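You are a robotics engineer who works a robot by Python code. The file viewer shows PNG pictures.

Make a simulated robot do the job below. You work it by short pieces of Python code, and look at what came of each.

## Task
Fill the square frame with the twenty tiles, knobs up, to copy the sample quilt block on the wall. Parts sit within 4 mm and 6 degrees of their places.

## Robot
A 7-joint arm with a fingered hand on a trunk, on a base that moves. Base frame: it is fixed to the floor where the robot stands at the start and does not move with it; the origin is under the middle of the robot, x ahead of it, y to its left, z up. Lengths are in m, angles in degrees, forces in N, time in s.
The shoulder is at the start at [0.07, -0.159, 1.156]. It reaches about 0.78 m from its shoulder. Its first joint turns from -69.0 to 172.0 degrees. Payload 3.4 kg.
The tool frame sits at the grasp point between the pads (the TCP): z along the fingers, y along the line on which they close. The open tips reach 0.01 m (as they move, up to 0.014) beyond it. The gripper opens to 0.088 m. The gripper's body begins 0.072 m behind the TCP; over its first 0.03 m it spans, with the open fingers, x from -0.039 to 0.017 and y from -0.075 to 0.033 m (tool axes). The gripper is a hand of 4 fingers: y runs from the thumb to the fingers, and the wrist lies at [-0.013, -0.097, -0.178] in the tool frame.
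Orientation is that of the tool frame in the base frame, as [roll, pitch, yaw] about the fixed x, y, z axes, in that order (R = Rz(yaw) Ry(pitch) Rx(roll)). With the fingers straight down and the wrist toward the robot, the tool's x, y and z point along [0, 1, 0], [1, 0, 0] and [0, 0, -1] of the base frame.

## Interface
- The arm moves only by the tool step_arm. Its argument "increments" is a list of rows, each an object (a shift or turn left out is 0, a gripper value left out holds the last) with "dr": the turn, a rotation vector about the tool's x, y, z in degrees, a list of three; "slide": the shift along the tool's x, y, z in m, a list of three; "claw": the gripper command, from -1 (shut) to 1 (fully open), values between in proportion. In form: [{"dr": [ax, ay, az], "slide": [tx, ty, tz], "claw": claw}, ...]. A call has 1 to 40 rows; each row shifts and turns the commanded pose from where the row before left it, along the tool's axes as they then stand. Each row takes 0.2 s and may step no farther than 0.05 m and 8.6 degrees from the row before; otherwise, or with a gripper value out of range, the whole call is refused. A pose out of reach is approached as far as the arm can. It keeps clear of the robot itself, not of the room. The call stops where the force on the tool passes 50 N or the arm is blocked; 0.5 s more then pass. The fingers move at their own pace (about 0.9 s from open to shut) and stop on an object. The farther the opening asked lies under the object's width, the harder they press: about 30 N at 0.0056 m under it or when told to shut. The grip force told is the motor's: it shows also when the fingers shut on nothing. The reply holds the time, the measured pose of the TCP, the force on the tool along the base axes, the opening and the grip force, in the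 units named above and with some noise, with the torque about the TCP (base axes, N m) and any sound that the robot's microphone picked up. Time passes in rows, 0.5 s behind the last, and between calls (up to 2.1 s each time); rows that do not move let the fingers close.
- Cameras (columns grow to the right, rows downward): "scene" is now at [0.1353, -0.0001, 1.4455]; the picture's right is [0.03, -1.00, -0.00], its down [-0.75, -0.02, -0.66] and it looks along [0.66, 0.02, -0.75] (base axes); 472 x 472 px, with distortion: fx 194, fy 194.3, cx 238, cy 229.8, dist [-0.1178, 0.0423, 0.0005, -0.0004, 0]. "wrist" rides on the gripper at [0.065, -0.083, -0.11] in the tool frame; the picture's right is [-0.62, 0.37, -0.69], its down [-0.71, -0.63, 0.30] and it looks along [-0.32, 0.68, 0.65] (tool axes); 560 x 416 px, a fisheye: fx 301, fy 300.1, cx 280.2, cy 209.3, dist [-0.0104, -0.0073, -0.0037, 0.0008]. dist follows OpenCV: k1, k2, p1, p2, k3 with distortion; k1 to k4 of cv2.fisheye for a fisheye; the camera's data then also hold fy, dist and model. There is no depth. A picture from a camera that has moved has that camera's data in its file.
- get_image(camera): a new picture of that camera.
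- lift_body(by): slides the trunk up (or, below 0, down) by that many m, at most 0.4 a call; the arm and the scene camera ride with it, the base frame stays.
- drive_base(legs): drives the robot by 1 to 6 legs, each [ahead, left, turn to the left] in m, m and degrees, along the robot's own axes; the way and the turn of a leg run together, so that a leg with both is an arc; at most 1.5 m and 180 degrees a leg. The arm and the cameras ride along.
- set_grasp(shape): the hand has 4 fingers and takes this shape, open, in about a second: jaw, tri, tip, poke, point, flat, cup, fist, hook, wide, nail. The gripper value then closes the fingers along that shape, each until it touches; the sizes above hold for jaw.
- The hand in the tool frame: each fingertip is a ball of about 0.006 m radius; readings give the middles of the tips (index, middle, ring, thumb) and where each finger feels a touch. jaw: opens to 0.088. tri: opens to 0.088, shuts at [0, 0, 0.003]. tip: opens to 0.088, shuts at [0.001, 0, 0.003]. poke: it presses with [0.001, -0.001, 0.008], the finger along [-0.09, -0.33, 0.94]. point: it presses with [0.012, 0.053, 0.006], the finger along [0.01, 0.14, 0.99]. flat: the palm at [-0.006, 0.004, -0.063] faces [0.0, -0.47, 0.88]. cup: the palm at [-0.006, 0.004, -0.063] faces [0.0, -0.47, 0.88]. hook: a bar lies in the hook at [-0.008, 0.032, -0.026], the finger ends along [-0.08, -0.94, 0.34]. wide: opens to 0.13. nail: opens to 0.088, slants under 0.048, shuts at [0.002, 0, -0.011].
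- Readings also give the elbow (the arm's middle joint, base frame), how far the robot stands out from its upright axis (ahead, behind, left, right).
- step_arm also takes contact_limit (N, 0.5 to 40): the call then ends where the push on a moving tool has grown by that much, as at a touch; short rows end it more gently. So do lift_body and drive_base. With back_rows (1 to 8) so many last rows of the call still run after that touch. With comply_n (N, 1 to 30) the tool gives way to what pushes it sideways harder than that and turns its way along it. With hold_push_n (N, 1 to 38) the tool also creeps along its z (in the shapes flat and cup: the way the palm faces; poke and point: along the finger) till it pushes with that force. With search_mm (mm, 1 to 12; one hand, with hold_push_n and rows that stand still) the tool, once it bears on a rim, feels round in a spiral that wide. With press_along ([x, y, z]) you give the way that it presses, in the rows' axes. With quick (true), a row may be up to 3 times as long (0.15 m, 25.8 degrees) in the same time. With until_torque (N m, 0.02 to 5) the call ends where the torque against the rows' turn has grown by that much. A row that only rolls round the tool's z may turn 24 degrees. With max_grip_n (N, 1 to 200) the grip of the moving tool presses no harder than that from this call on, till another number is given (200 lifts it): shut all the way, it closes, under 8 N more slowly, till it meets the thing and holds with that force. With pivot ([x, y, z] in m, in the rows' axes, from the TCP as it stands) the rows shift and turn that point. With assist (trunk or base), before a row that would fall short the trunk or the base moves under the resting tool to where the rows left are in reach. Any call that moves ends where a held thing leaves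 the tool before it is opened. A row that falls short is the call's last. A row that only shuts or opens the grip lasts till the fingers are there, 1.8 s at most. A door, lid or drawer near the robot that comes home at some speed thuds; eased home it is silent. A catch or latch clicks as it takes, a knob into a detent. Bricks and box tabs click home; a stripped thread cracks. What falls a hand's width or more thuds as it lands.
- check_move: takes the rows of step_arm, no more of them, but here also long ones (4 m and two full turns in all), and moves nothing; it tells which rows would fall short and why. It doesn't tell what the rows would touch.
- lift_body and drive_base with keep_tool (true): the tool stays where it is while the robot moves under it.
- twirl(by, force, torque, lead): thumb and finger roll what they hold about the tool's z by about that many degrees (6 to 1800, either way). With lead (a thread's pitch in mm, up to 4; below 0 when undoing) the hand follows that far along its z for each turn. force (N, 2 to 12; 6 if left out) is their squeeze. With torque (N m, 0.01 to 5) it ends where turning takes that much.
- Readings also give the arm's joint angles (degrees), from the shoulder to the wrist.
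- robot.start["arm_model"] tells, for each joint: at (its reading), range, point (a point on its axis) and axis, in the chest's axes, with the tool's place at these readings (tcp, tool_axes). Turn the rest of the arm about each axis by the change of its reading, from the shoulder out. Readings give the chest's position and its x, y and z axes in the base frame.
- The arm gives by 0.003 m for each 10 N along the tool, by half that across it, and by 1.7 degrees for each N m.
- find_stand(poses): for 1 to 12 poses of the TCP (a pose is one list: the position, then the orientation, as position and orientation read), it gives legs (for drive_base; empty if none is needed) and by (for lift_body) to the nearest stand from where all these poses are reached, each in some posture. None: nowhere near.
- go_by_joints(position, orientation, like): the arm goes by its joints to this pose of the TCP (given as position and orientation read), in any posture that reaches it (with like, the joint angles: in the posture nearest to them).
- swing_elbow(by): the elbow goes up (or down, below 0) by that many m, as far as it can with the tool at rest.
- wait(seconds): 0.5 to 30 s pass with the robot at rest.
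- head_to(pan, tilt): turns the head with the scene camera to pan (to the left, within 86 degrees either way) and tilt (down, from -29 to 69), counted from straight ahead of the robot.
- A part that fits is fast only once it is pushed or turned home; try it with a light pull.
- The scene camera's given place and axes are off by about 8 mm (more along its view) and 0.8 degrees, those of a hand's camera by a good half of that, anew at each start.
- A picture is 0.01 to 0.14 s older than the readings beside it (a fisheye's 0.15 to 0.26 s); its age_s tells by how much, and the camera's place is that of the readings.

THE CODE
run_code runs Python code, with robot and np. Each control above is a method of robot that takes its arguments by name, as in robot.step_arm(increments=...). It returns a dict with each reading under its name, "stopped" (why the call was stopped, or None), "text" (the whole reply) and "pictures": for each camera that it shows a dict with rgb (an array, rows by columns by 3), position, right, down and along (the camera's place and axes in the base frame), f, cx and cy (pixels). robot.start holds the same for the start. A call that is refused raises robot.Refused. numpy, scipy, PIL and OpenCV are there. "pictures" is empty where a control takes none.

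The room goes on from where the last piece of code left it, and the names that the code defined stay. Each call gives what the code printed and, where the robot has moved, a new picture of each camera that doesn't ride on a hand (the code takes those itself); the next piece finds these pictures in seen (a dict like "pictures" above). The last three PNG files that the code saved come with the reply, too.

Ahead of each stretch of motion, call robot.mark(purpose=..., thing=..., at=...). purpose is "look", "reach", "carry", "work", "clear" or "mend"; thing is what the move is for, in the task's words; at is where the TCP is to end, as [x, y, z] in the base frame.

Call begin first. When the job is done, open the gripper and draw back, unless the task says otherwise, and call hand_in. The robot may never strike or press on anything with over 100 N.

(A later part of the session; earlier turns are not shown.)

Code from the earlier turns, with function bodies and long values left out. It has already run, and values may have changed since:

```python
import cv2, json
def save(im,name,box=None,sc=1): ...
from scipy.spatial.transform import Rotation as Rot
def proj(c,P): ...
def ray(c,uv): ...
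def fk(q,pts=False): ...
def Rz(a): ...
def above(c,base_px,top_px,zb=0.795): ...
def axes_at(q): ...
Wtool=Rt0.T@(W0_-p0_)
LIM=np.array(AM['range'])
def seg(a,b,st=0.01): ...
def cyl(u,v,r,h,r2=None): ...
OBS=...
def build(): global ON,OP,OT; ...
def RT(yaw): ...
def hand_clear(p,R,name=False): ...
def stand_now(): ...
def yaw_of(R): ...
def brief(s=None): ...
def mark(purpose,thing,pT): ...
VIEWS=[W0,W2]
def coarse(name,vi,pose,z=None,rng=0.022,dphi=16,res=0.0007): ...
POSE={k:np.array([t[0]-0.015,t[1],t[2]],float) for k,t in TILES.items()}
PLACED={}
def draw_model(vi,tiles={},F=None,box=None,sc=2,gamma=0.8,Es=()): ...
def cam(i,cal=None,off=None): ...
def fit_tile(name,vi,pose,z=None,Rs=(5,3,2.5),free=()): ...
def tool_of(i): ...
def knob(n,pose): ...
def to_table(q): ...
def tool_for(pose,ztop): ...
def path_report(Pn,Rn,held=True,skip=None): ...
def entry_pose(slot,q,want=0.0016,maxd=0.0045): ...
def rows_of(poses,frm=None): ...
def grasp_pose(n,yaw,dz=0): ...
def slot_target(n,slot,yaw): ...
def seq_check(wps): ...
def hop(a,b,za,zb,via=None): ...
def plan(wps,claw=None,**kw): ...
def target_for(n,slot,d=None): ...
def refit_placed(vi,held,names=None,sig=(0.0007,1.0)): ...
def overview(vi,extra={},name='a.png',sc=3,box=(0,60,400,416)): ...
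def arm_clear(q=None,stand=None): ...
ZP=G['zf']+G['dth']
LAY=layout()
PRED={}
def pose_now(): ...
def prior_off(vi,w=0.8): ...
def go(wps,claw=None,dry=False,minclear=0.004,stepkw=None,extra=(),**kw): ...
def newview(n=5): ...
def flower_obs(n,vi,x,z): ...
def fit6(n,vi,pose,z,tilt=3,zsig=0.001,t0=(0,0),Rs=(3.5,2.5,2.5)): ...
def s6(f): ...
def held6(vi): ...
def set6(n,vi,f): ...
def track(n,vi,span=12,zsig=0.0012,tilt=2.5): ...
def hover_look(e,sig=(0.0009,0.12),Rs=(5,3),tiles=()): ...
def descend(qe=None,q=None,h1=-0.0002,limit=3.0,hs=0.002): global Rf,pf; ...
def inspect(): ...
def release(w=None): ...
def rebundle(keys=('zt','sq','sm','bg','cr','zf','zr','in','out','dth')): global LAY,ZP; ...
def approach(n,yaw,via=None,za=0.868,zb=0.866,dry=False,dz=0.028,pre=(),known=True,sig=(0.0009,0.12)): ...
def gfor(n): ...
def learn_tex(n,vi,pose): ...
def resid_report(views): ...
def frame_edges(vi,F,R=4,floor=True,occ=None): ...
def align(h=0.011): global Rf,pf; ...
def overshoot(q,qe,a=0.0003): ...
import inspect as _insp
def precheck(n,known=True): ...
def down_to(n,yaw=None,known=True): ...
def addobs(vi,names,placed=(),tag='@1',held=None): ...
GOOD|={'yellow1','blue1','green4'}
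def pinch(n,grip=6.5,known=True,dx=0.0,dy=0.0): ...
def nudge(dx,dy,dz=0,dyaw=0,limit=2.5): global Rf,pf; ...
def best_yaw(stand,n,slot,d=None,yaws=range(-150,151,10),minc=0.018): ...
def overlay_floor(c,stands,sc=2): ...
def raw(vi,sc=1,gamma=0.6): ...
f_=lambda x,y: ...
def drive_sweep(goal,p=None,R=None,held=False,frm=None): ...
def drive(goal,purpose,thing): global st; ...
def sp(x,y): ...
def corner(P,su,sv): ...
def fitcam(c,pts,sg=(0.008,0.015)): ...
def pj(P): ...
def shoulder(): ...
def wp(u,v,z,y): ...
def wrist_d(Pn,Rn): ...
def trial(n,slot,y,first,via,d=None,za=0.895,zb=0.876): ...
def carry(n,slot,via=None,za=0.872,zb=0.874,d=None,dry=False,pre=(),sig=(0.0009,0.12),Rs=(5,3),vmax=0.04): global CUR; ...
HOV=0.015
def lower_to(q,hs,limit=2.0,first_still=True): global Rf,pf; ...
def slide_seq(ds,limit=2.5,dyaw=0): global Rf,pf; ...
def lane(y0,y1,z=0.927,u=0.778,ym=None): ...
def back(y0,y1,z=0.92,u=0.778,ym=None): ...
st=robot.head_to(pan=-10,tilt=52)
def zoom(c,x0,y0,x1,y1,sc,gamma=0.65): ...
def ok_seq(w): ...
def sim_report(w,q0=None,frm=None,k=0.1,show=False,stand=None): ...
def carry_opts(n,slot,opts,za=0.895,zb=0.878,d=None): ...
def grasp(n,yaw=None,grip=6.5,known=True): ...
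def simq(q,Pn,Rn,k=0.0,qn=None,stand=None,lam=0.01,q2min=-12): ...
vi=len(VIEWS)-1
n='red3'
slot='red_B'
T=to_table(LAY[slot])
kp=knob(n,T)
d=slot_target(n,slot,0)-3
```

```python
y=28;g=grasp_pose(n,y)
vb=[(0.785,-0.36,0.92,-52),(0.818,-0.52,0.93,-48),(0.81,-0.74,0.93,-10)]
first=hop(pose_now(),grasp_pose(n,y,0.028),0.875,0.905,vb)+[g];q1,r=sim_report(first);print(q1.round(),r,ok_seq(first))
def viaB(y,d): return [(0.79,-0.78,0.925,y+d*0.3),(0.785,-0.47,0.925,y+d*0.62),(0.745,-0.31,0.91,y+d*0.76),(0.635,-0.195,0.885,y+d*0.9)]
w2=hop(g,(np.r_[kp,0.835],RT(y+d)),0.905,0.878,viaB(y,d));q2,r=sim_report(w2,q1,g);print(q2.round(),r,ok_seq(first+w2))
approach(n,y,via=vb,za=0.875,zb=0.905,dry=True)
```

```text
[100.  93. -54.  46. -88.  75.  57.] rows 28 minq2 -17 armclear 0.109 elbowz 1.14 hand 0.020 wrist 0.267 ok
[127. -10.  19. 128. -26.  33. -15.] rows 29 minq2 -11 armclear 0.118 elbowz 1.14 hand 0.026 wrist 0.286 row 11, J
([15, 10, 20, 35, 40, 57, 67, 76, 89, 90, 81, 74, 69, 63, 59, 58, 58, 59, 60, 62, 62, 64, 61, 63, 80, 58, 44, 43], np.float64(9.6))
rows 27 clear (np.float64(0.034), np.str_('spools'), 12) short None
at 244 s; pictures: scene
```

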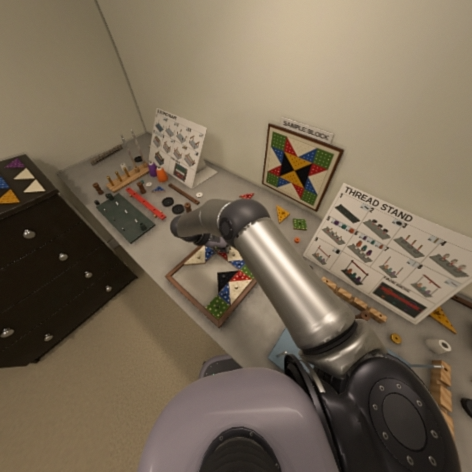

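```python
print(seq_check(first+w2))
def full(y,vb,vc):
    g=grasp_pose(n,y);first=hop(pose_now(),grasp_pose(n,y,0.028),0.875,0.905,vb)+[g];w2=hop(g,(np.r_[kp,0.835],RT(y+d)),0.905,0.878,vc);e=seq_check(first+w2);return 'ok' if e is None else e[:70]
for y in (15,22,28,35):
    for nm,vb in (('neg',[(0.785,-0.36,0.92,-52),(0.818,-0.52,0.93,-48),(0.81,-0.74,0.93,-10)]),('mid',[(0.79,-0.33,0.93,-20),(0.84,-0.5,0.96,10),(0.815,-0.74,0.94,20)]),('pos',[(0.75,-0.30,0.915,20),(0.81,-0.47,0.93,55),(0.795,-0.74,0.925,42)])):
        print(y,nm,full(y,vb,viaB(y,d)))
```

```text
row 11, 12, 13, 14 (row 11: joint 3 at its end (1 is at the shoulder); short by 0.08 m and 6.0 degrees; another posture of the arm reaches the last pose; with assist the robot looks for a place from which the rows are in reach)
15 neg ok
15 mid row 11 (row 11: joint 3 at its end (1 is at the shoulder); short by 0.
15 pos row 11 (row 11: joint 3 at its end (1 is at the shoulder); short by 0.
22 neg row 11, 12, 13, 14 (row 11: joint 3, 5 at its end (1 is at the shoulde
22 mid row 11 (row 11: joint 3 at its end (1 is at the shoulder); short by 0.
22 pos ok
28 neg row 11, 12, 13, 14 (row 11: joint 3 at its end (1 is at the shoulder);
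28 mid ok
28 pos ok
35 neg row 11, 12, 13, 14 (row 11: joint 3, 5 at its end (1 is at the shoulde
35 mid ok
35 pos ok
at 244 s; pictures: scene
```

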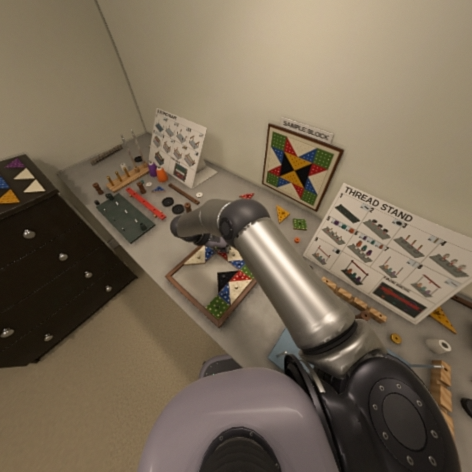

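```python
y=31;vb=[(0.79,-0.33,0.93,-20),(0.843,-0.5,0.96,10),(0.815,-0.74,0.94,20)]
approach(n,y,via=vb,za=0.875,zb=0.905,dry=True)
w=hop(pose_now(),grasp_pose(n,y,0.028),0.875,0.905,vb);print(sim_report(w))
rows,Pn,Rn=plan(w,wmax=8.3);g=grasp_pose(n,y);w2=hop(g,(np.r_[kp,0.835],RT(y+d)),0.905,0.878,viaB(y,d));r2=rows_of([g]+w2,frm=w[-1]);print(len(rows),len(r2),robot.check_move(increments=rows+r2).get('would fall short'))
```

```text
([15, 10, 20, 35, 43, 62, 74, 85, 99, 90, 76, 69, 63, 56, 51, 50, 52, 54, 57, 59, 61, 62, 65, 66, 65, 79, 56, 43, 42], np.float64(9.6))
rows 28 clear (np.float64(0.032), np.str_('boardR'), 9) short None
(array([ 154.7888,   90.2352, -119.4506,   47.8453,  -81.6525,   82.8076,   56.3855]), 'rows 28 minq2 -17 armclear 0.126 elbowz 1.14 hand 0.032 wrist 0.274')
28 8 None
at 244 s; pictures: scene
```

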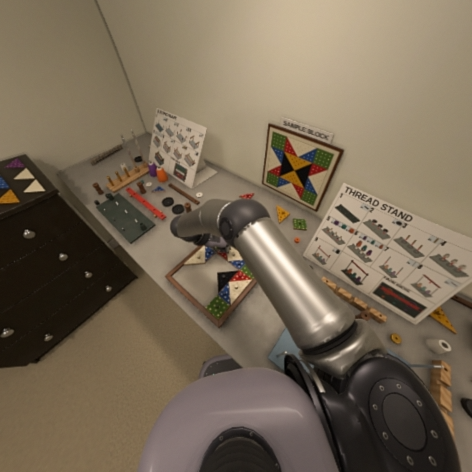

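```python
_prior_off=prior_off
def prior_off(vi,w=None):
    far=vi>0 and np.linalg.norm(np.array(VIEWS[vi]['tcp'][0])-VIEWS[vi-1]['tcp'][0])>0.15
    return _prior_off(vi,(0.3 if far else 0.8) if w is None else w)
f=approach(n,y,via=vb,za=0.875,zb=0.905,known=False);print(tool_of(len(VIEWS)-1)[0])
```

```text
t 252.2 p [ 0.8015 -0.9327  0.8485] yaw 31.30 z [ 0.002 -0.003 -1.   ] F [-0.2, 0.9, -0.3] w 0.0263 g 0.1 q [93.2, 133.5, 60.3, 50.1, -32.8, -59.1, -86.9]  
    {'mean force': [0.0, -0.26, 0.0], "joints allow a turn about the tool's z of": [100.0, -20.0]}
('elbow', array([ 0.521, -0.807,  1.131]), 'fore 0.138 low', 'upper 0.141')
seen red3 [   0.7995   -0.9321 -127.6586] moved [-2.1 -0.1 -0.2] score 0.81 21 / 21 3 size ratio 0.995
flowers (3, 3)
[ 0.8011 -0.9325  0.8485]
at 252 s; pictures: scene, a.png
```

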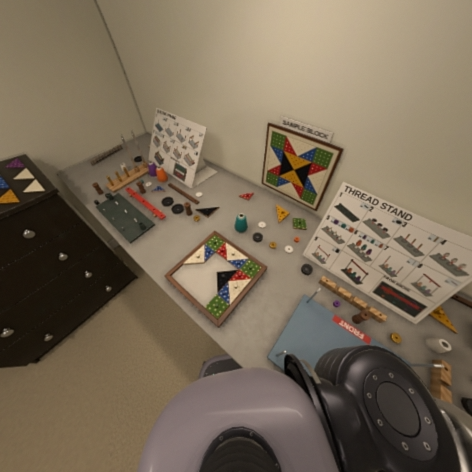

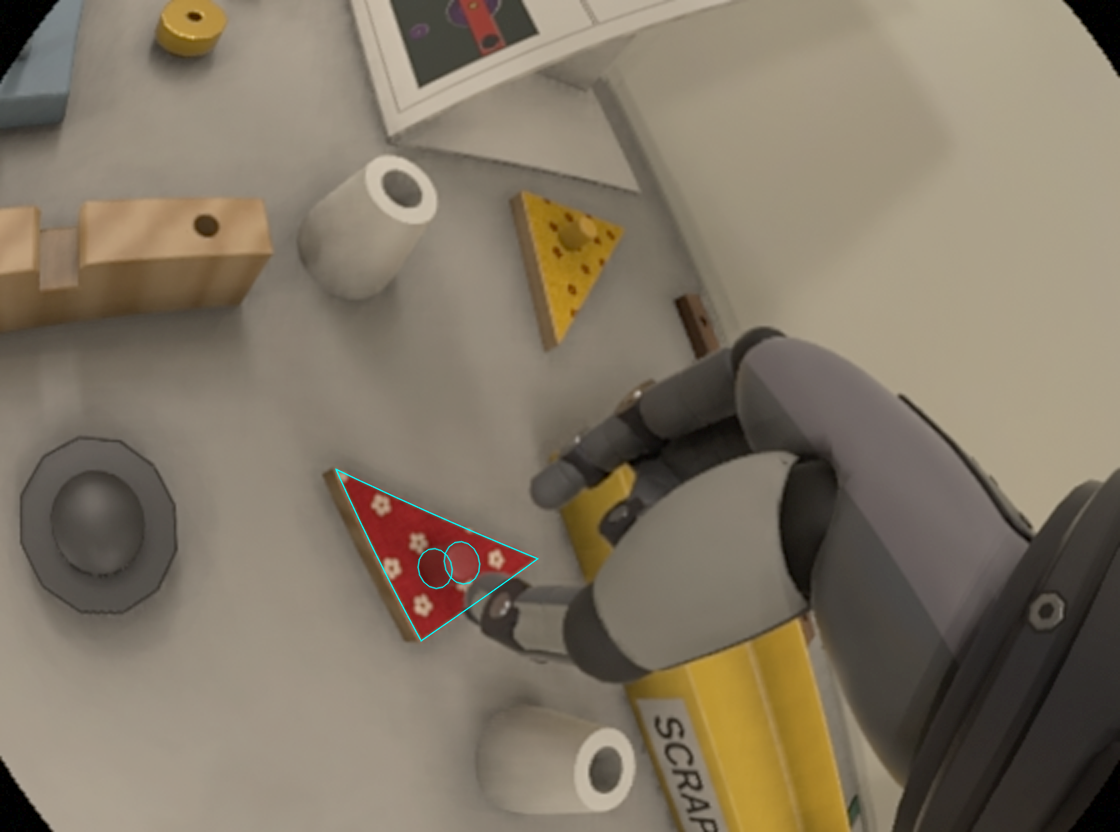

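```python
vi=len(VIEWS)-1;VRED3=vi;p,sc=coarse('yellow2',vi,POSE['yellow2'],rng=0.015);fy=fit_tile('yellow2',vi,p,Rs=(4,3,2.5));print('yellow2',fy['pose'],sc,fy['inl'],fy['n'],fy['sides'])
POSE['yellow2']=fy['pose'];GOOD.add('yellow2')
ok=grasp('red3');print(ok,arm_clear())
if ok:
    y=yaw_of(pose_now()[1]);d=slot_target('red3','red_B',0)
    carry_opts('red3','red_B',[('a',viaB(y,d))],za=0.905)
```

```text
yellow2 [  0.9225  -0.825  124.6869] 0.7273827 27 27 3
t 253.6 p [ 0.7969 -0.9327  0.8206] yaw 31.20 z [ 0.003  0.002 -1.   ] F [-0.7, 0.2, 0.0] w 0.0263 g 0.1 q [99.2, 132.6, 55.5, 46.1, -33.1, -58.8, -89.8]  
    {'mean force': [-0.05, -0.38, -0.01], "joints allow a turn about the tool's z of": [100.0, -10.0]}
view 100 vs prior [-0.2  0.7  0.2] [ 0.04 -0.02  0.03] nF [0, 0, 0] nT 27 mad 0.03
pre-pinch knob in tool [-2.8 -1.3  2.9] by the earlier fit [-2.2 -1.1  2.4] dz -0.5 tilt [0. 0.] sd [0.3 0.  0. ] edges 21/21 flowers 1 rms 0.02
t 255.5 p [ 0.798  -0.934   0.8193] yaw 31.20 z [ 0.003  0.002 -1.   ] F [0.3, -0.4, -0.8] w 0.0087 g 6.2 q [99.3, 132.4, 55.4, 45.5, -33.0, -59.2, -90.0]  
    {'mean force': [0.2, -0.14, 0.14], 'touch': [[-0.0003, 0.0056, 0.0028], None, None, [-0.0003, -0.006, 0.0027]], "joints allow a turn about the tool's z of": [100.0, -10.0]}
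view 101 vs prior [-0.4 -0.1 -0.4] [-0.01  0.02 -0.  ] nF [0, 0, 0] nT 26 mad 0.06
tile moved [ 1.1  0.4 -0.4] knob in tool [-1.4  0.5  1.7] dz -0.3 tilt [-0.5  0.7] sd [0.4 0.9 0.8] edges 15/15 flowers 1 rms 0.04 tips [[1.4, 9.5, 2.3], [0.5, -9.3, 2.1]]
True ('elbow', array([ 0.527, -0.804,  1.111]), 'fore 0.110 low', 'upper 0.124')
yaws 31.20409861881365 113.65723446743146
a [  52.   45.  101.  128. -132.  -56.   18.] rows 29 minq2 45 armclear 0.036 elbowz 1.02 hand 0.026 wrist 0.293 tile 26 None
at 255 s; pictures: scene, b.png
```

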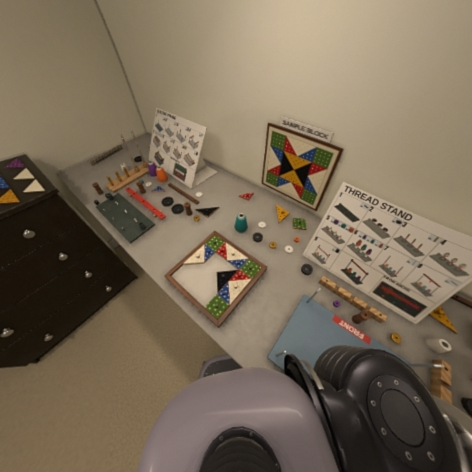

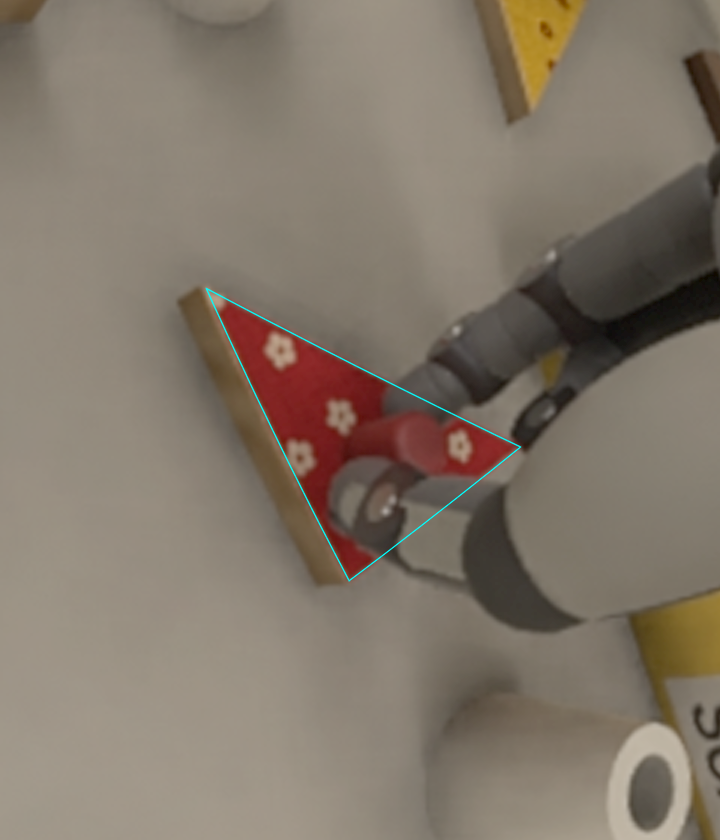

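```python
q=target_for('red3','red_B');e=tool_for(to_table(entry_pose('red_B',q)),ZP+HOV);w=hop(pose_now(),e,0.905,0.878,viaB(y,d));rows,Pn,Rn=plan(w,wmax=8.3);s=stand_now()
def arm_pts(q,s=None):
    s=stand_now() if s is None else s;return fk(q,True)[2]@Rz(s[2]).T+[s[0],s[1],s[3]]
def arm_cl(q,s=None):
    P=arm_pts(q,s);return min(OT.query(seg(P[3],P[5]))[0].min()-0.048,OT.query(seg(P[1],P[3]))[0].min()-0.06)
for k in (0.0,0.1,0.3):
    Q=simq(st['joint angles'],Pn,Rn,k);print('k',k)
    for i in range(1,len(Q),3): print(i,Pn[i].round(2),Q[i].round(),arm_pts(Q[i])[3].round(2),round(arm_cl(Q[i]),3))
```

```text
k 0.0
1 [ 0.8  -0.93  0.85] [ 93. 134.  60.  50. -32. -59. -87.] [ 0.52 -0.81  1.13] 0.136
4 [ 0.79 -0.86  0.91] [ 77. 141.  72.  75. -33. -58. -83.] [ 0.49 -0.81  1.19] 0.17
7 [ 0.79 -0.75  0.92] [ 70. 143.  78.  98. -35. -52. -82.] [ 0.48 -0.81  1.22] 0.144
10 [ 0.79 -0.63  0.92] [ 64. 138.  85. 114. -40. -42. -73.] [ 0.51 -0.8   1.24] 0.134
13 [ 0.79 -0.51  0.92] [ 53. 126.  99. 122. -47. -34. -58.] [ 0.58 -0.77  1.24] 0.145
16 [ 0.77 -0.4   0.92] [ 38. 109. 121. 125. -67. -32. -33.] [ 0.65 -0.73  1.22] 0.133
19 [ 0.72 -0.29  0.91] [ 37.  82. 132. 122. -94. -48. -11.] [ 0.71 -0.67  1.12] 0.111
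22 [ 0.64 -0.21  0.89] [  42.   59.  126.  121. -112.  -59.   -2.] [ 0.72 -0.59  1.04] 0.066
25 [ 0.53 -0.19  0.88] [  42.   46.  119.  129. -126.  -65.   10.] [ 0.7  -0.54  1.01] 0.033
28 [ 0.5  -0.19  0.85] [  39.   42.  115.  128. -133.  -63.   11.] [ 0.69 -0.53  0.99] 0.016
k 0.1
1 [ 0.8  -0.93  0.85] [ 91. 133.  58.  50. -28. -58. -89.] [ 0.52 -0.81  1.14] 0.138
4 [ 0.79 -0.86  0.91] [ 73. 140.  71.  75. -26. -56. -87.] [ 0.49 -0.81  1.2 ] 0.17
7 [ 0.79 -0.75  0.92] [ 64. 142.  78.  98. -27. -49. -87.] [ 0.49 -0.8   1.24] 0.144
10 [ 0.79 -0.63  0.92] [ 57. 138.  87. 114. -32. -39. -79.] [ 0.52 -0.79  1.26] 0.134
13 [ 0.79 -0.51  0.92] [ 47. 126. 102. 122. -41. -31. -63.] [ 0.58 -0.77  1.26] 0.145
16 [ 0.77 -0.4   0.92] [ 29. 111. 127. 125. -63. -29. -36.] [ 0.66 -0.73  1.23] 0.133
19 [ 0.72 -0.29  0.91] [ 31.  81. 138. 122. -95. -49. -11.] [ 0.71 -0.67  1.11] 0.11
22 [ 0.64 -0.21  0.89] [  44.   59.  125.  121. -111.  -58.   -1.] [ 0.72 -0.59  1.05] 0.068
25 [ 0.53 -0.19  0.88] [  49.   48.  112.  129. -125.  -61.   13.] [ 0.72 -0.53  1.03] 0.047
28 [ 0.5  -0.19  0.85] [  52.   45.  101.  128. -132.  -56.   18.] [ 0.72 -0.52  1.03] 0.039
k 0.3
1 [ 0.8  -0.93  0.85] [ 90. 133.  58.  50. -27. -58. -89.] [ 0.52 -0.81  1.14] 0.138
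4 [ 0.79 -0.86  0.91] [ 70. 139.  69.  75. -21. -55. -89.] [ 0.5  -0.81  1.21] 0.17
7 [ 0.79 -0.75  0.92] [ 60. 141.  78.  98. -22. -48. -91.] [ 0.5  -0.79  1.25] 0.144
10 [ 0.79 -0.63  0.92] [ 55. 138.  87. 114. -29. -38. -80.] [ 0.53 -0.79  1.26] 0.134
13 [ 0.79 -0.51  0.92] [ 47. 126. 102. 122. -41. -31. -63.] [ 0.58 -0.77  1.26] 0.145
16 [ 0.77 -0.4   0.92] [ 35. 109. 123. 125. -66. -31. -34.] [ 0.66 -0.73  1.22] 0.133
19 [ 0.72 -0.29  0.91] [ 41.  83. 127. 122. -94. -47. -11.] [ 0.71 -0.67  1.12] 0.112
22 [ 0.64 -0.21  0.89] [  52.   62.  115.  121. -110.  -54.    1.] [ 0.73 -0.59  1.07] 0.08
25 [ 0.53 -0.19  0.88] [  57.   50.  103.  129. -124.  -57.   17.] [ 0.73 -0.53  1.05] 0.065
28 [ 0.5  -0.19  0.85] [  61.   46.   92.  128. -132.  -51.   23.] [ 0.73 -0.51  1.05] 0.058
at 255 s; pictures: none, as the robot has not moved
```

```python
w1=[(np.r_[pose_now()[0][:2],0.905],pose_now()[1]),wp(0.79,-0.78,0.925,y+d*0.25),wp(0.792,-0.48,0.925,y+d*0.45),wp(0.75,-0.33,0.915,y+d*0.55)]
rows,Pn,Rn=plan(w1,wmax=8.3);print(path_report(Pn,Rn,True),sim_report(w1),sim_report(w1,k=0.0));go(w1,dry=True,wmax=8.3)
mark('carry','red tile',tool_for(to_table(q),ZP)[0]);go(w1,wmax=8.3,minclear=0.015);print(arm_clear(),st['elbow'])
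w2=[wp(0.635,-0.195,0.888,y+d*0.85),(np.r_[e[0][:2],0.878],e[1]),e]
print(sim_report(w2),sim_report(w2,k=0.0))
```

```text
([30, 30, 30, 33, 63, 52, 48, 53, 50, 51, 51, 49, 41, 49, 51, 52, 55, 62, 68, 77, 79, 81], np.float64(30.0)) (array([  18.6719,   97.4711,  144.803 ,  128.6785, -103.5506,  -36.4395,   14.2404]), 'rows 21 minq2 97 armclear 0.115 elbowz 1.12 hand 0.025 wrist 0.294') (array([  16.1978,   97.963 ,  146.997 ,  128.679 , -103.4309,  -35.8832,   14.4666]), 'rows 21 minq2 98 armclear 0.115 elbowz 1.12 hand 0.025 wrist 0.294')
rows 21 clear (np.float64(0.025), np.str_('spools'), 23) short None
t 261.2 p [ 0.7502 -0.3291  0.917 ] yaw 76.30 z [-0.001  0.004 -1.   ] F [0.6, -0.8, -0.9] w 0.0107 g 3.3 q [15.1, 99.0, 147.7, 129.2, -103.9, -34.9, 15.6]  
    {'touch': [[0.0009, 0.0062, 0.0027], None, None, [0.0004, -0.006, 0.0027]], "joints allow a turn about the tool's z of": [90.0, -190.0]}
('elbow', array([ 0.688, -0.701,  1.19 ]), 'fore 0.117 rodsR', 'upper 0.175') [0.8287, -0.5211, 1.1907]
(array([  49.6981,   45.1997,  103.1262,  128.1718, -132.2617,  -56.9932,   17.1284]), 'rows 12 minq2 44 armclear 0.033 elbowz 1.01 hand 0.079 wrist 0.293') (array([  30.7796,   39.2239,  122.6493,  128.1758, -134.7992,  -67.6501,    5.7606]), 'rows 12 minq2 39 armclear 0.013 elbowz 0.96 hand 0.079 wrist 0.293')
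at 261 s; pictures: scene
```

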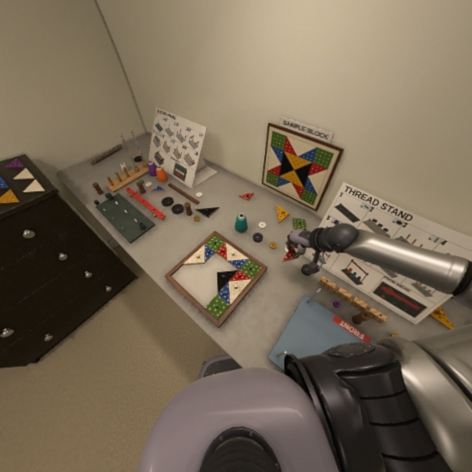

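```python
def swivel(q,by,s=None):
    q=np.array(q,float);p0,R0_=fk(q);z0=fk(q,True)[2][3,2];path=[q.copy()]
    for it in range(600):
        pc,Rc,P=fk(q,True);A=axes_at(q);J=np.vstack([np.cross(A,pc-P).T,A.T*0.3]);nv=np.linalg.svd(J)[2][-1];dz=sum(nv[i]*np.cross(A[i],P[3]-P[i])[2] for i in range(3))
        e=np.r_[p0-pc,Rot.from_matrix(R0_@Rc.T).as_rotvec()*0.3];qn=q+np.degrees(np.linalg.pinv(J)@e+nv*np.sign(dz*by)*0.02)
        if (qn<LIM[:,0]-1).any() or (qn>LIM[:,1]+1).any() or abs(dz)<0.002: break
        q=qn;path.append(q.copy())
        if abs(fk(q,True)[2][3,2]-z0)>=abs(by): break
    return np.array(path)
rows,Pn,Rn=plan(w2,wmax=8.3,vmax=0.02);Q=simq(st['joint angles'],Pn,Rn,0.0)
for i in range(0,len(Q),2):
    S_=swivel(Q[i],0.2);print(i,Pn[i].round(3),round(yaw_of(Rn[i])),Q[i].round(),arm_pts(Q[i])[3].round(2),round(arm_cl(Q[i]),3),'-> up',S_[-1].round(),arm_pts(S_[-1])[3].round(2))
vi=newview();f=None
save(draw_model(vi,{},None,(130,120,370,400),3,0.6),'b.png')
```

```text
0 [ 0.747 -0.327  0.914] 77 [  16.   97.  147.  129. -104.  -36.   14.] [ 0.69 -0.7   1.18] 0.115 -> up [  15.   97.  148.  129. -104.  -36.   14.] [ 0.69 -0.7   1.18]
2 [ 0.728 -0.305  0.91 ] 81 [  19.   88.  147.  129. -108.  -44.   13.] [ 0.7  -0.69  1.14] 0.111 -> up [ 155.   46.   -9.  129. -164.   -4.   95.] [ 0.69 -0.58  1.32]
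4 [ 0.703 -0.275  0.904] 87 [  23.   77.  146.  129. -112.  -53.   10.] [ 0.7  -0.67  1.09] 0.098 -> up [ 147.   50.    4.  128. -125.   -9.   52.] [ 0.71 -0.58  1.29]
6 [ 0.678 -0.245  0.898] 92 [  27.   66.  143.  127. -115.  -60.    7.] [ 0.71 -0.63  1.05] 0.079 -> up [ 135.   55.   20.  127. -114.  -18.   36.] [ 0.73 -0.57  1.25]
8 [ 0.652 -0.215  0.892] 98 [  32.   58.  139.  124. -118.  -64.    4.] [ 0.71 -0.6   1.03] 0.059 -> up [ 121.   55.   36.  124. -111.  -22.   30.] [ 0.74 -0.55  1.23]
10 [ 0.619 -0.195  0.887] 103 [  34.   51.  135.  124. -120.  -67.    2.] [ 0.7  -0.57  1.01] 0.042 -> up [ 113.   51.   45.  124. -113.  -25.   30.] [ 0.74 -0.53  1.21]
12 [ 0.58  -0.192  0.884] 106 [  34.   48.  132.  127. -124.  -68.    4.] [ 0.7  -0.56  1.  ] 0.033 -> up [ 107.   49.   51.  127. -120.  -29.   35.] [ 0.74 -0.51  1.2 ]
14 [ 0.541 -0.189  0.881] 110 [  34.   44.  129.  129. -128.  -70.    6.] [ 0.69 -0.54  0.99] 0.023 -> up [ 102.   46.   56.  129. -126.  -32.   41.] [ 0.74 -0.49  1.19]
16 [ 0.503 -0.187  0.875] 114 [  33.   39.  125.  130. -132.  -71.    7.] [ 0.68 -0.53  0.97] 0.014 -> up [  98.   41.   59.  130. -131.  -35.   45.] [ 0.74 -0.47  1.17]
18 [ 0.5   -0.187  0.852] 114 [  31.   39.  123.  128. -135.  -68.    6.] [ 0.67 -0.53  0.97] 0.013 -> up [  97.   38.   56.  128. -138.  -33.   51.] [ 0.74 -0.45  1.17]
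at 261 s; pictures: b.png
```

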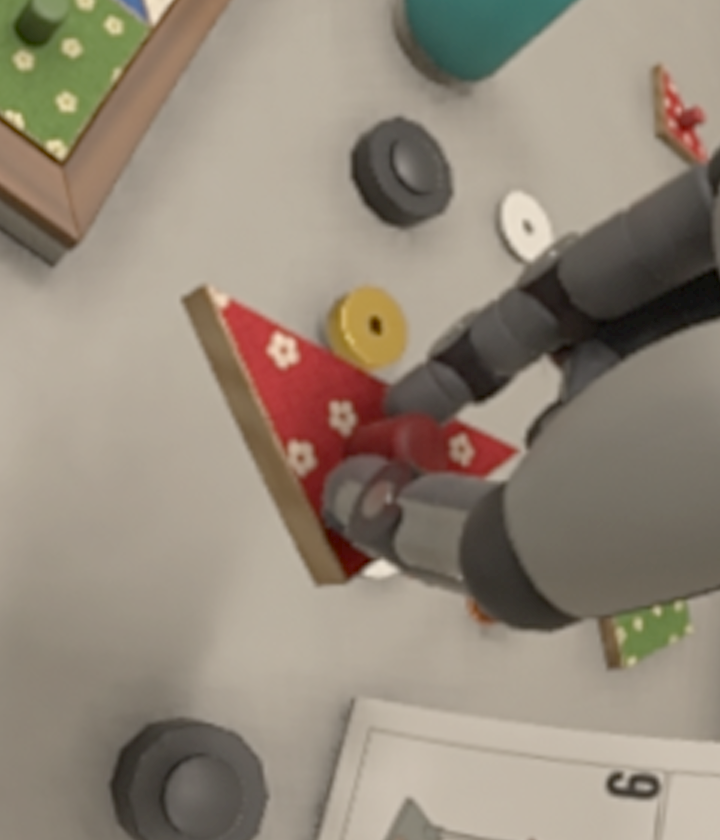

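```python
go([wp(0.678,-0.245,0.898,92)],wmax=8.3,minclear=0.015);print(arm_clear())
keep=(PRED['p'].copy(),PRED['R'].copy())
st=robot.swing_elbow(by=0.18);PRED.update(t=st['t'],p=keep[0],R=keep[1]);brief();print(arm_clear())
w2=[wp(0.62,-0.195,0.888,102),(np.r_[e[0][:2],0.878],e[1]),e];print(sim_report(w2,k=0.0));go(w2,dry=True,wmax=8.3)
```

```text
t 262.9 p [ 0.6796 -0.2459  0.8991] yaw 91.90 z [-0.005 -0.    -1.   ] F [-0.4, 0.7, 0.0] w 0.0106 g 3.0 q [44.6, 72.6, 123.3, 127.3, -112.4, -52.6, 10.7]  
    {'touch': [[0.0004, 0.006, 0.0034], None, None, [-0.0014, -0.0059, 0.0024]], "joints allow a turn about the tool's z of": [140.0, -190.0]}
('elbow', array([ 0.719, -0.634,  1.089]), 'fore 0.094 rodsR', 'upper 0.140')
t 265.7 p [ 0.68   -0.2467  0.8988] yaw 91.90 z [-0.005  0.002 -1.   ] F [-0.4, -0.5, 0.0] w 0.0105 g 2.7 q [137.2, 52.1, 16.7, 127.2, -116.0, -14.4, 40.5]  
    {'touch': [[-0.0002, 0.006, 0.0031], None, None, [0.0002, -0.0048, 0.0016]]}
('elbow', array([ 0.722, -0.564,  1.269]), 'fore 0.131 rodsR', 'upper 0.175')
(array([ 101.2263,   35.1319,   49.9056,  128.2887, -142.8127,  -29.4382,   58.8032]), 'rows 9 minq2 35 armclear 0.133 elbowz 1.19 hand 0.120 wrist 0.292')
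rows 9 clear (np.float64(0.12), np.str_('teal'), 9) short None
at 266 s; pictures: scene
```

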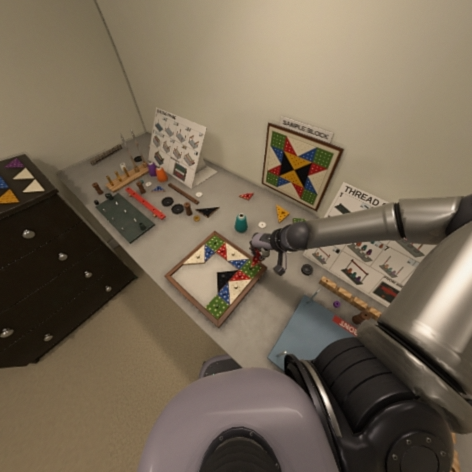

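```python
pre=[w2[0]]
f=carry('red3','red_B',pre=pre,zb=0.878,sig=((.002,.002,.0015),(.15,.15,.3)),Rs=(7,5,3));print(arm_clear())
```

```text
target [ -0.077   -0.0387 -45.    ] {'wB': 0.6, 'green_BR': 0.61, 'blue_R': 1.67, 'black_R': 3.9} entry [1. 1. 0.] {'wB': 1.56, 'green_BR': 1.57, 'blue_R': 2.46, 'black_R': 3.64}
t 267.9 p [ 0.4995 -0.1883  0.8495] yaw 113.70 z [-0.008  0.014 -1.   ] F [0.1, 0.4, -0.9] w 0.0105 g 2.7 q [101.2, 35.5, 50.5, 128.9, -142.0, -30.2, 57.9]  
    {'mean force': [-0.54, -0.06, -0.47], 'touch': [[-0.0002, 0.0061, 0.0032], None, None, [-0.0011, -0.0064, 0.0024]], "joints allow a turn about the tool's z of": [130.0, -110.0]}
view 103 vs prior [-0.4 -0.8  0.5] [ 0.06 -0.01  0.04] nF [10, 0, 25] nT 103 mad 0.09
in hand: shift [0.3 0.8 4.1] tilt change [-0.9 -0.1] dz -0.6 tilt [-0.9 -0.1] sd [1.  0.7 0.5] edges 15/15 flowers 1 rms 0.15 height 15.5
refit {'green_BR': ([0.0, 0.1, -0.1], 32, 33), 'cream_R': ([-0.4, -0.3, 0.1], 16, 17), 'blue_R': ([0.1, -0.3, 0.1], 24, 24), 'black_R': ([-0.5, 0.0, 0.1], 28, 28)}
target [ -0.077   -0.0387 -45.    ] {'wB': 0.6, 'green_BR': 0.44, 'blue_R': 1.81, 'black_R': 3.4} entry [1.  1.1 0. ] {'wB': 1.56, 'green_BR': 1.56, 'blue_R': 2.94, 'black_R': 3.46}
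('elbow', array([ 0.732, -0.442,  1.185]), 'fore 0.152 rodsR', 'upper 0.173')
at 268 s; pictures: scene, a.png
```

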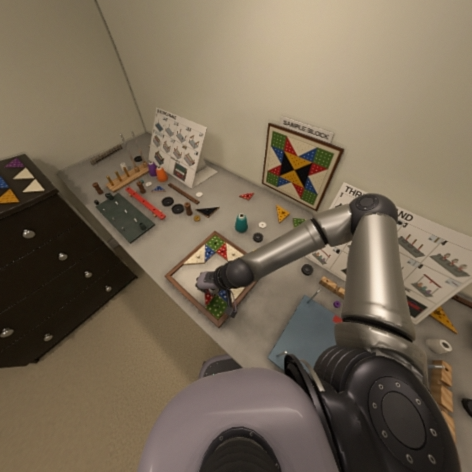

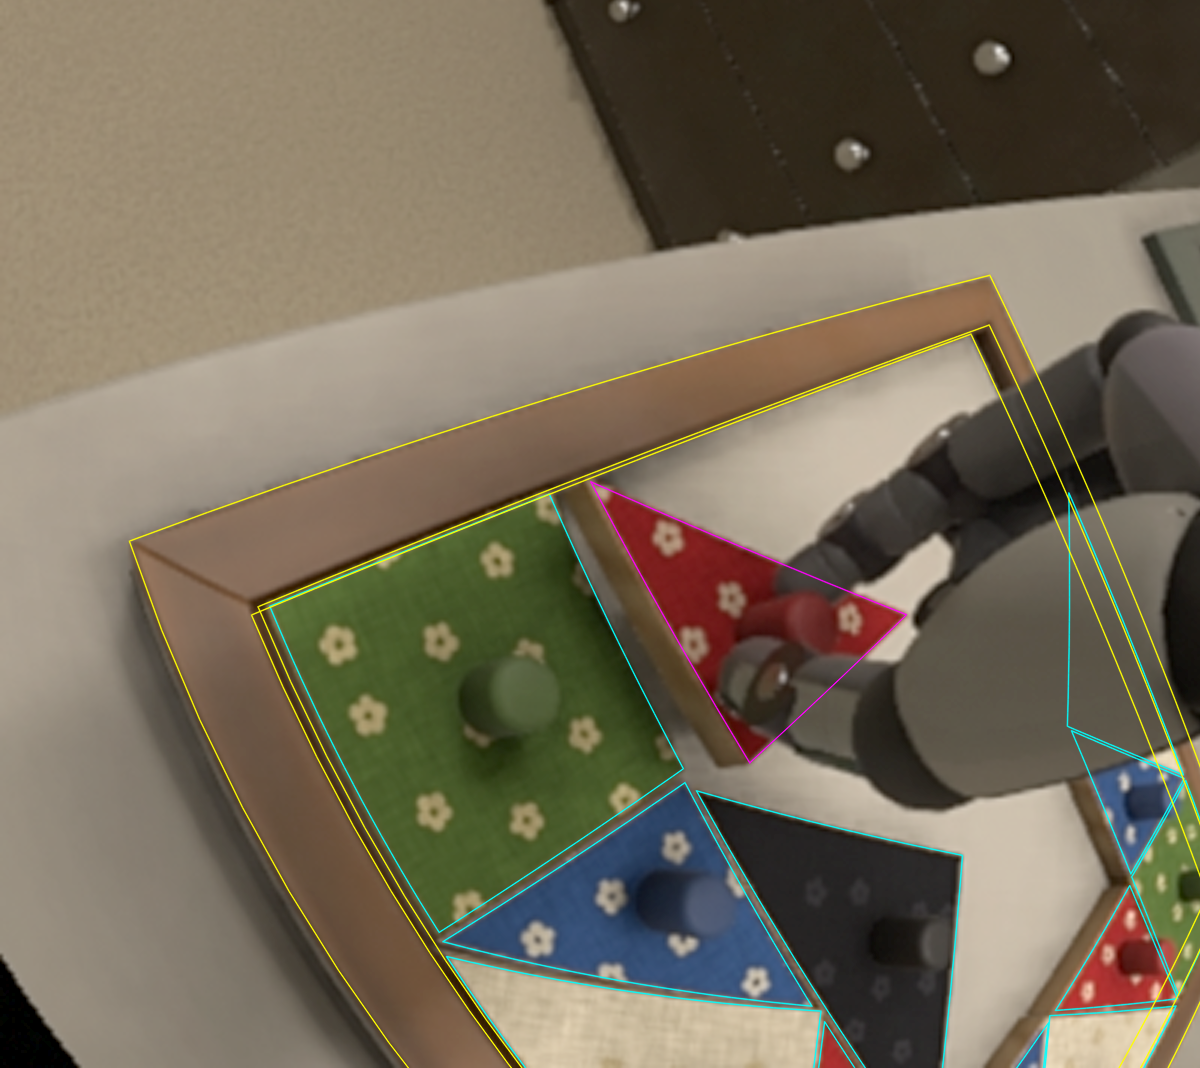

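```python
CUR['qe']=entry_pose('red_B',CUR['q'],want=0.0024);print((CUR['qe']-CUR['q'])*1000)
f=descend()
```

```text
[1.7419 1.8979 0.    ]
t 270.1 p [ 0.4984 -0.1888  0.8323] yaw 109.69 z [-0.014  0.028 -1.   ] F [0.4, -0.3, 0.4] w 0.0105 g 3.0 q [94.5, 37.0, 53.2, 128.5, -149.1, -34.7, 62.6]  
    {'mean force': [0.17, -0.15, -0.16], 'touch': [[0.0004, 0.0062, 0.002], None, None, [-0.0004, -0.0065, 0.0022]], "joints allow a turn about the tool's z of": [130.0, -110.0]}
view 104 vs prior [ 0.8  0.3 -0.2] [ 0.11  0.02 -0.01] nF [11, 0, 25] nT 92 mad 0.08
in hand: shift [-0. -0.  0.] tilt change [0.1 0. ] dz -0.0 tilt [0.1 0.2] sd [1.  0.7 0.5] edges 15/15 flowers 1 rms 0.06 height -0.7
tool err [ 0.7  0.4 -0.5] corner heights [-0.8 -0.7 -0.6] ERR [0.65 0.4  0.09] {'wB': 1.28, 'green_BR': 0.78, 'blue_R': 2.24, 'black_R': 3.17}
at 270 s; pictures: scene, b.png
```

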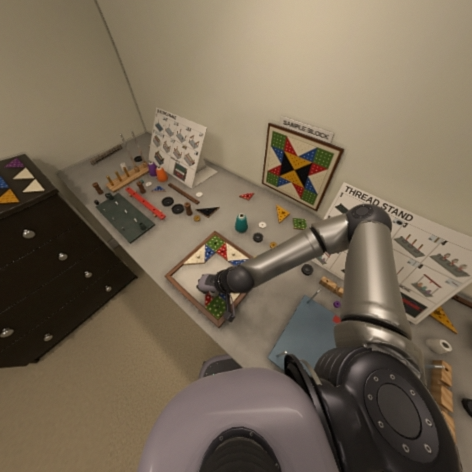

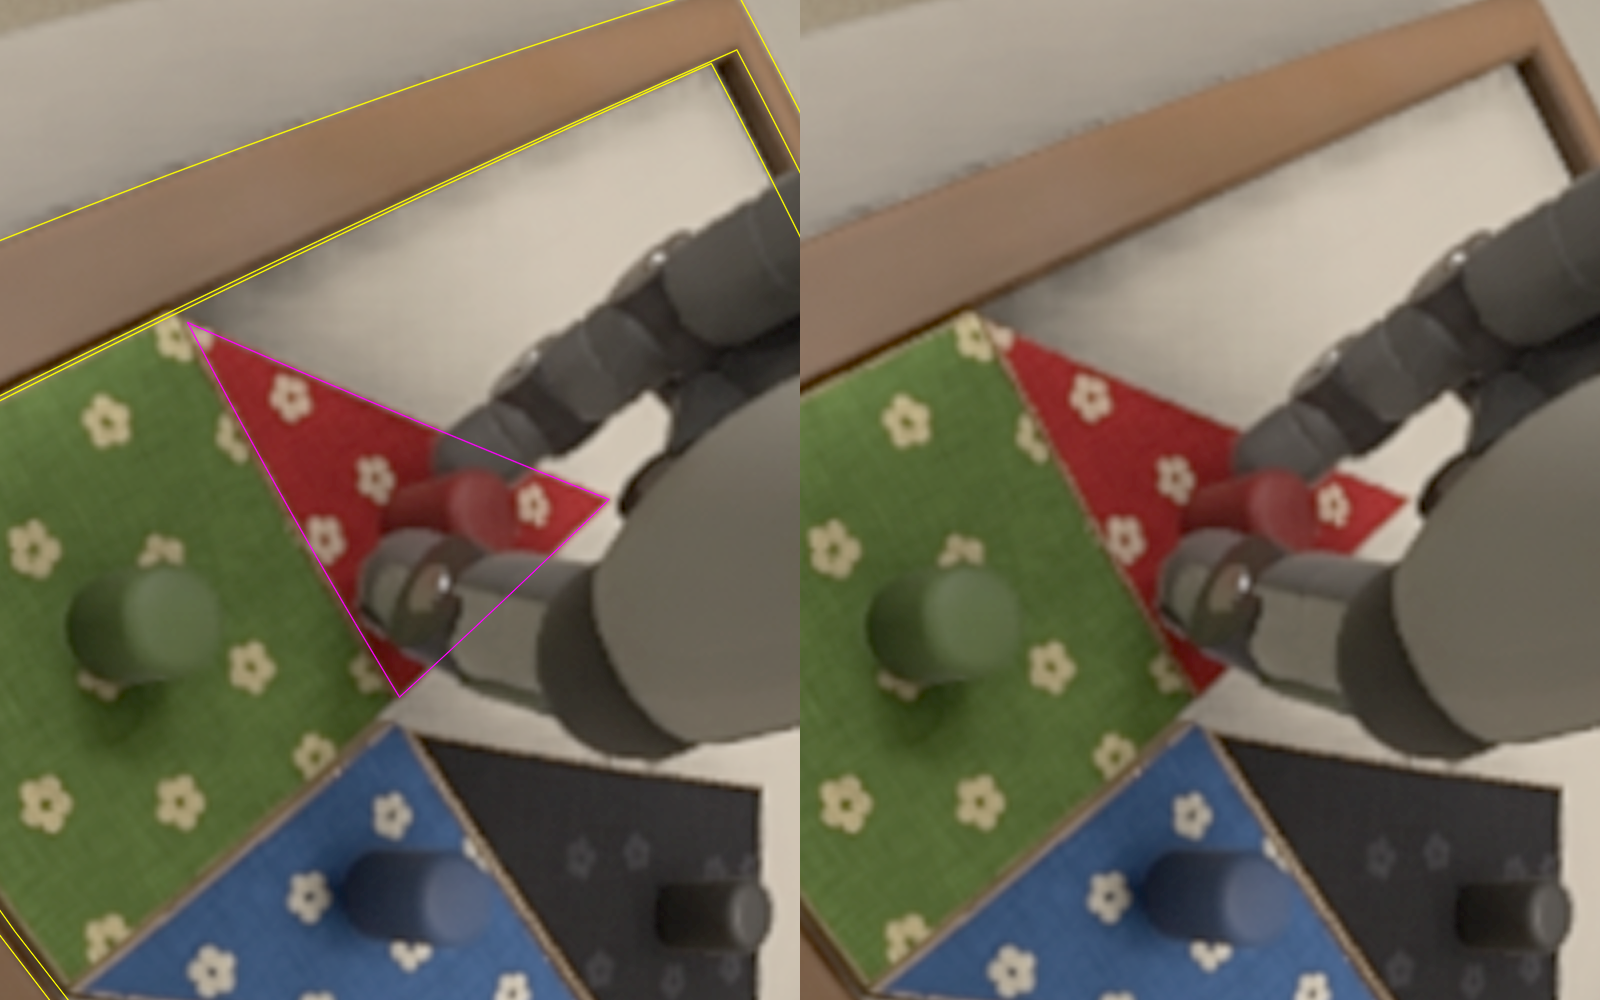

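```python
f=release(w=0.02)
n='yellow2';slot='yellow_T';T=to_table(LAY[slot]);kp=knob(n,T);d=slot_target(n,slot,0)-2;print(d,knob(n,POSE[n]))
print([(y,)+hand_clear(*grasp_pose(n,y),True) for y in range(-15,91,15)])
sh=shoulder();print([(y,round(float(np.linalg.norm(grasp_pose(n,y)[0]+RT(y)@Wtool-sh)),3)) for y in range(-15,91,15)])
c=cam(VRED3);im=np.ascontiguousarray(draw_model(VRED3,{},None,(150,0,400,200),5,0.7))
m=(ON=='boardR')&(OP[:,1]<-0.765)|((ON=='spools')&(OP[:,1]<-0.7))|((ON=='low')&(OP[:,1]<-0.85)&(OP[:,0]>0.83))
for p in (proj(c,OP[m])-[150,0]+0.5)*5: cv2.circle(im,(int(p[0]),int(p[1])),2,(0,0,255),-1)
save(im,'b.png')
```

```text
t 271.6 p [ 0.498  -0.1889  0.832 ] yaw 109.69 z [-0.014  0.028 -1.   ] F [0.1, -0.8, -0.1] w 0.022 g 0.0 q [94.4, 36.9, 53.3, 128.5, -149.2, -34.8, 62.7]  
    {'mean force': [-0.22, 0.25, 0.05], "joints allow a turn about the tool's z of": [130.0, -110.0]}
view 105 vs prior [-0.2  0.  -0.1] [ 0.1  -0.03 -0.05] nF [10, 0, 25] nT 85 mad 0.09
released ERR [ 0.43 -0.54 -0.22] 15 / 17 flat? dz -1.5 tilt [-0.3 -0.2] sd [1.1 0.8 0.7] edges 17/17 flowers 1 rms 0.01 {'wB': 0.96, 'green_BR': -0.06, 'blue_R': 1.35, 'black_R': 3.04} refit {'green_BR': ([0.0, -0.2, -0.1], 25, 25), 'cream_R': ([0.1, 0.2, -0.0], 15, 17), 'blue_R': ([0.1, 0.2, -0.1], 22, 22), 'black_R': ([-0.3, 0.2, 0.0], 18, 18)}
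52.745225433168656 [ 0.92   -0.8214]
[(-15, np.float64(0.012), np.str_('boardR'), 20), (0, np.float64(0.028), np.str_('boardR'), 14), (15, np.float64(0.032), np.str_('boardR'), 16), (30, np.float64(0.032), np.str_('boardR'), 16), (45, np.float64(0.031), np.str_('boardR'), 16), (60, np.float64(0.03), np.str_('boardR'), 5), (75, np.float64(0.026), np.str_('boardR'), 5), (90, np.float64(0.021), np.str_('boardR'), 4)]
[(-15, 0.48), (0, 0.495), (15, 0.514), (30, 0.537), (45, 0.561), (60, 0.585), (75, 0.607), (90, 0.626)]
at 272 s; pictures: scene, a.png, b.png
```

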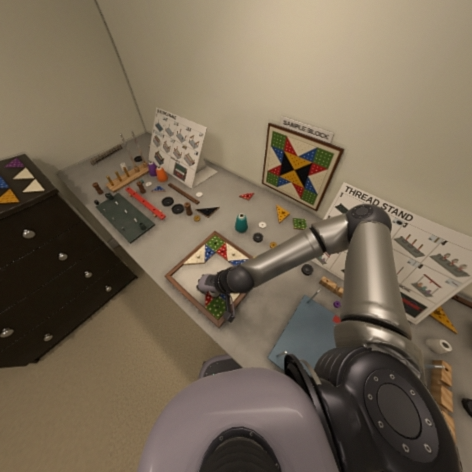

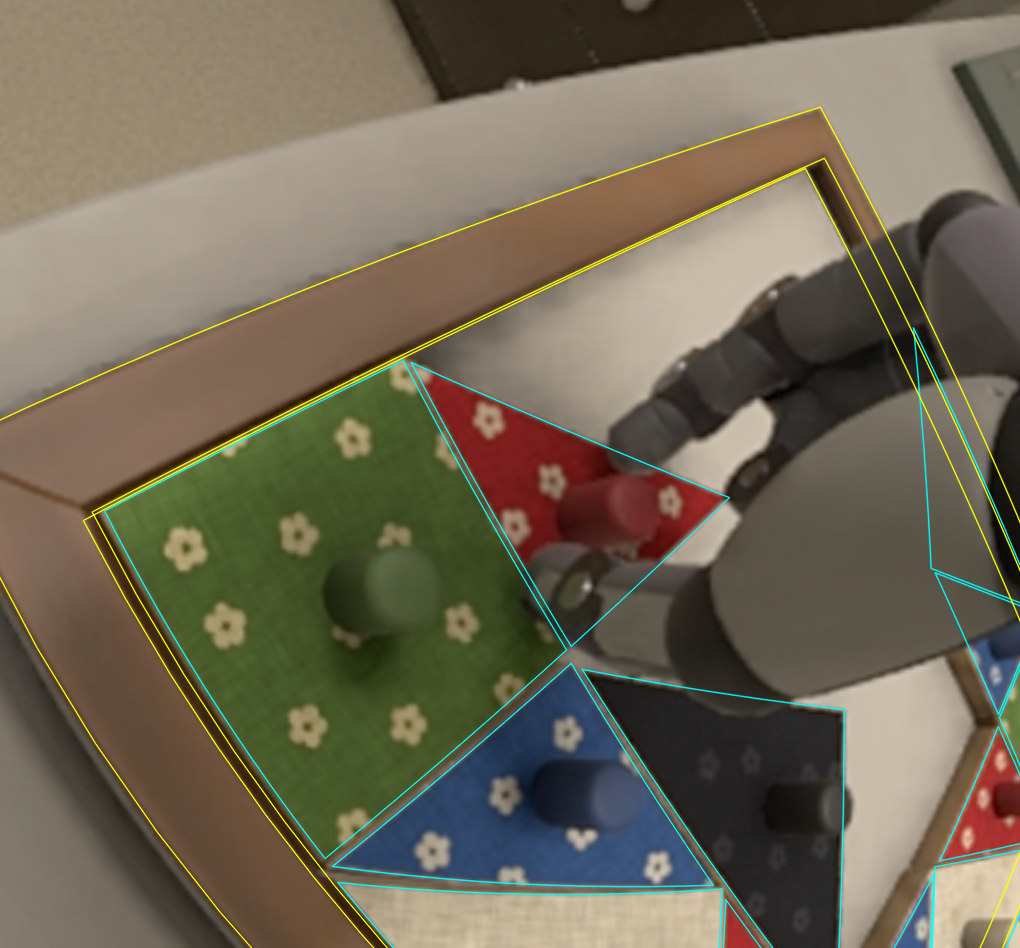

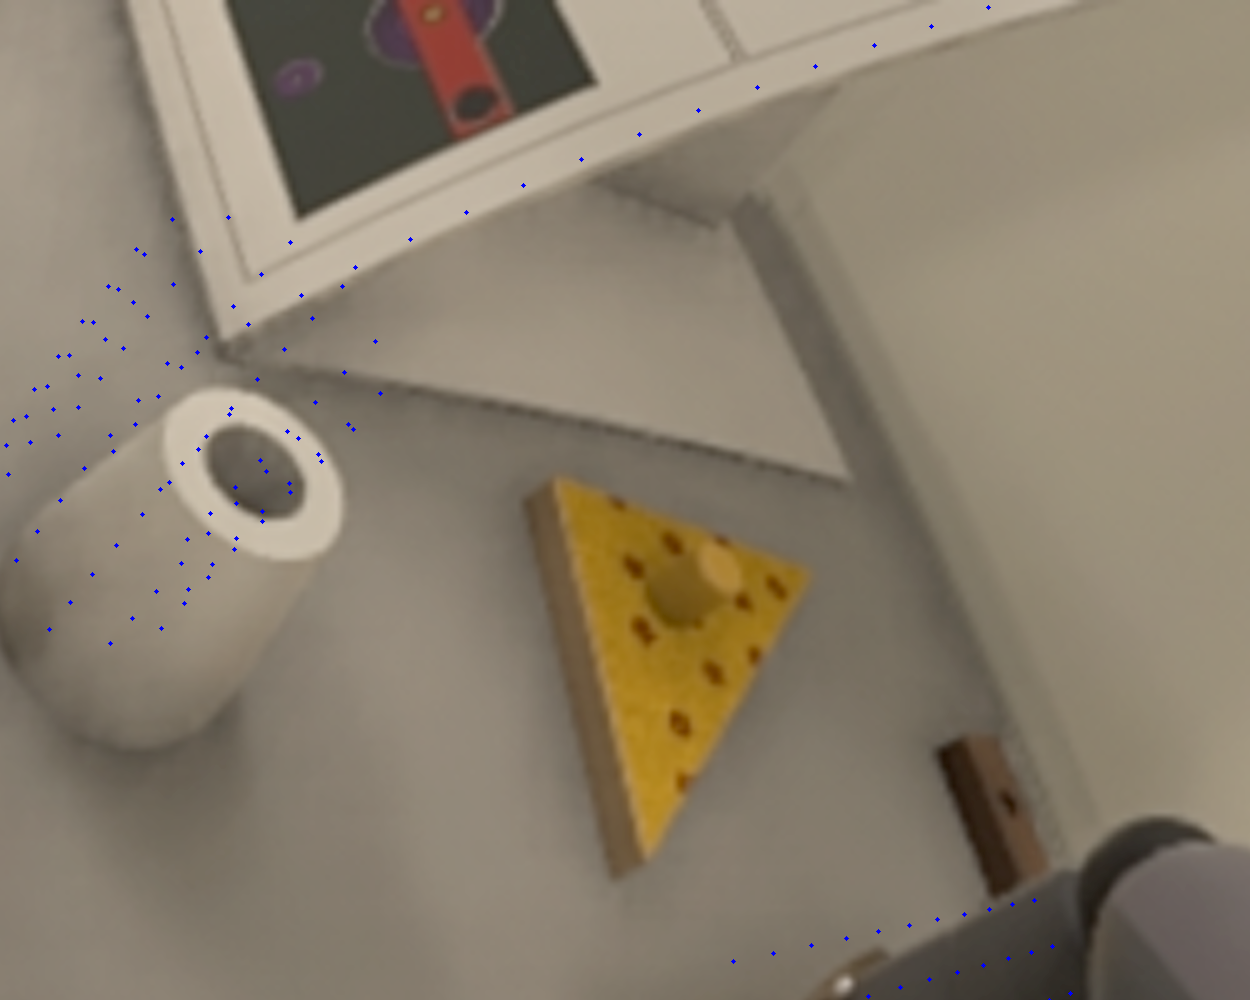

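```python
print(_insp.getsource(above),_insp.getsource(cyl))
c=cam(VRED3)
def upright(c,bpx,tpx,zb=0.80):
    d=np.ravel(ray(c,bpx));B=c['position']+d*(zb-c['position'][2])/d[2];d=np.ravel(ray(c,tpx));t=(B[:2]-c['position'][:2])@d[:2]/(d[:2]@d[:2]);return B.round(3),(c['position']+d*t).round(3)
print(upright(c,(177,124),(200.6,94.6)),upright(c,(257,380),(303,385)))
sp_=OBS['spools'];print(np.unique((sp_[sp_[:,1]<-0.7][:,:2]/0.05).round(),axis=0)*0.05)
```

```text
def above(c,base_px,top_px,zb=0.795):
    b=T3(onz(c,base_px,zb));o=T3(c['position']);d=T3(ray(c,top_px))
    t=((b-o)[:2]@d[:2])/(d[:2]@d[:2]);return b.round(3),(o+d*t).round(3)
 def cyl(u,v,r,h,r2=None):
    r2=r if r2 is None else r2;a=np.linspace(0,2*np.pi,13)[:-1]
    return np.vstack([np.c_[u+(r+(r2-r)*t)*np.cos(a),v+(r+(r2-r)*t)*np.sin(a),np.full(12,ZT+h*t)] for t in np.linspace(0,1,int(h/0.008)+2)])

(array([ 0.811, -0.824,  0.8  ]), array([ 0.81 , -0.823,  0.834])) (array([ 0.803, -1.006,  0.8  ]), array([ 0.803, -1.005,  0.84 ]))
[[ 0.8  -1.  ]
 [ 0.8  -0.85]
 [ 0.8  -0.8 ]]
at 272 s; pictures: none, as the robot has not moved
```

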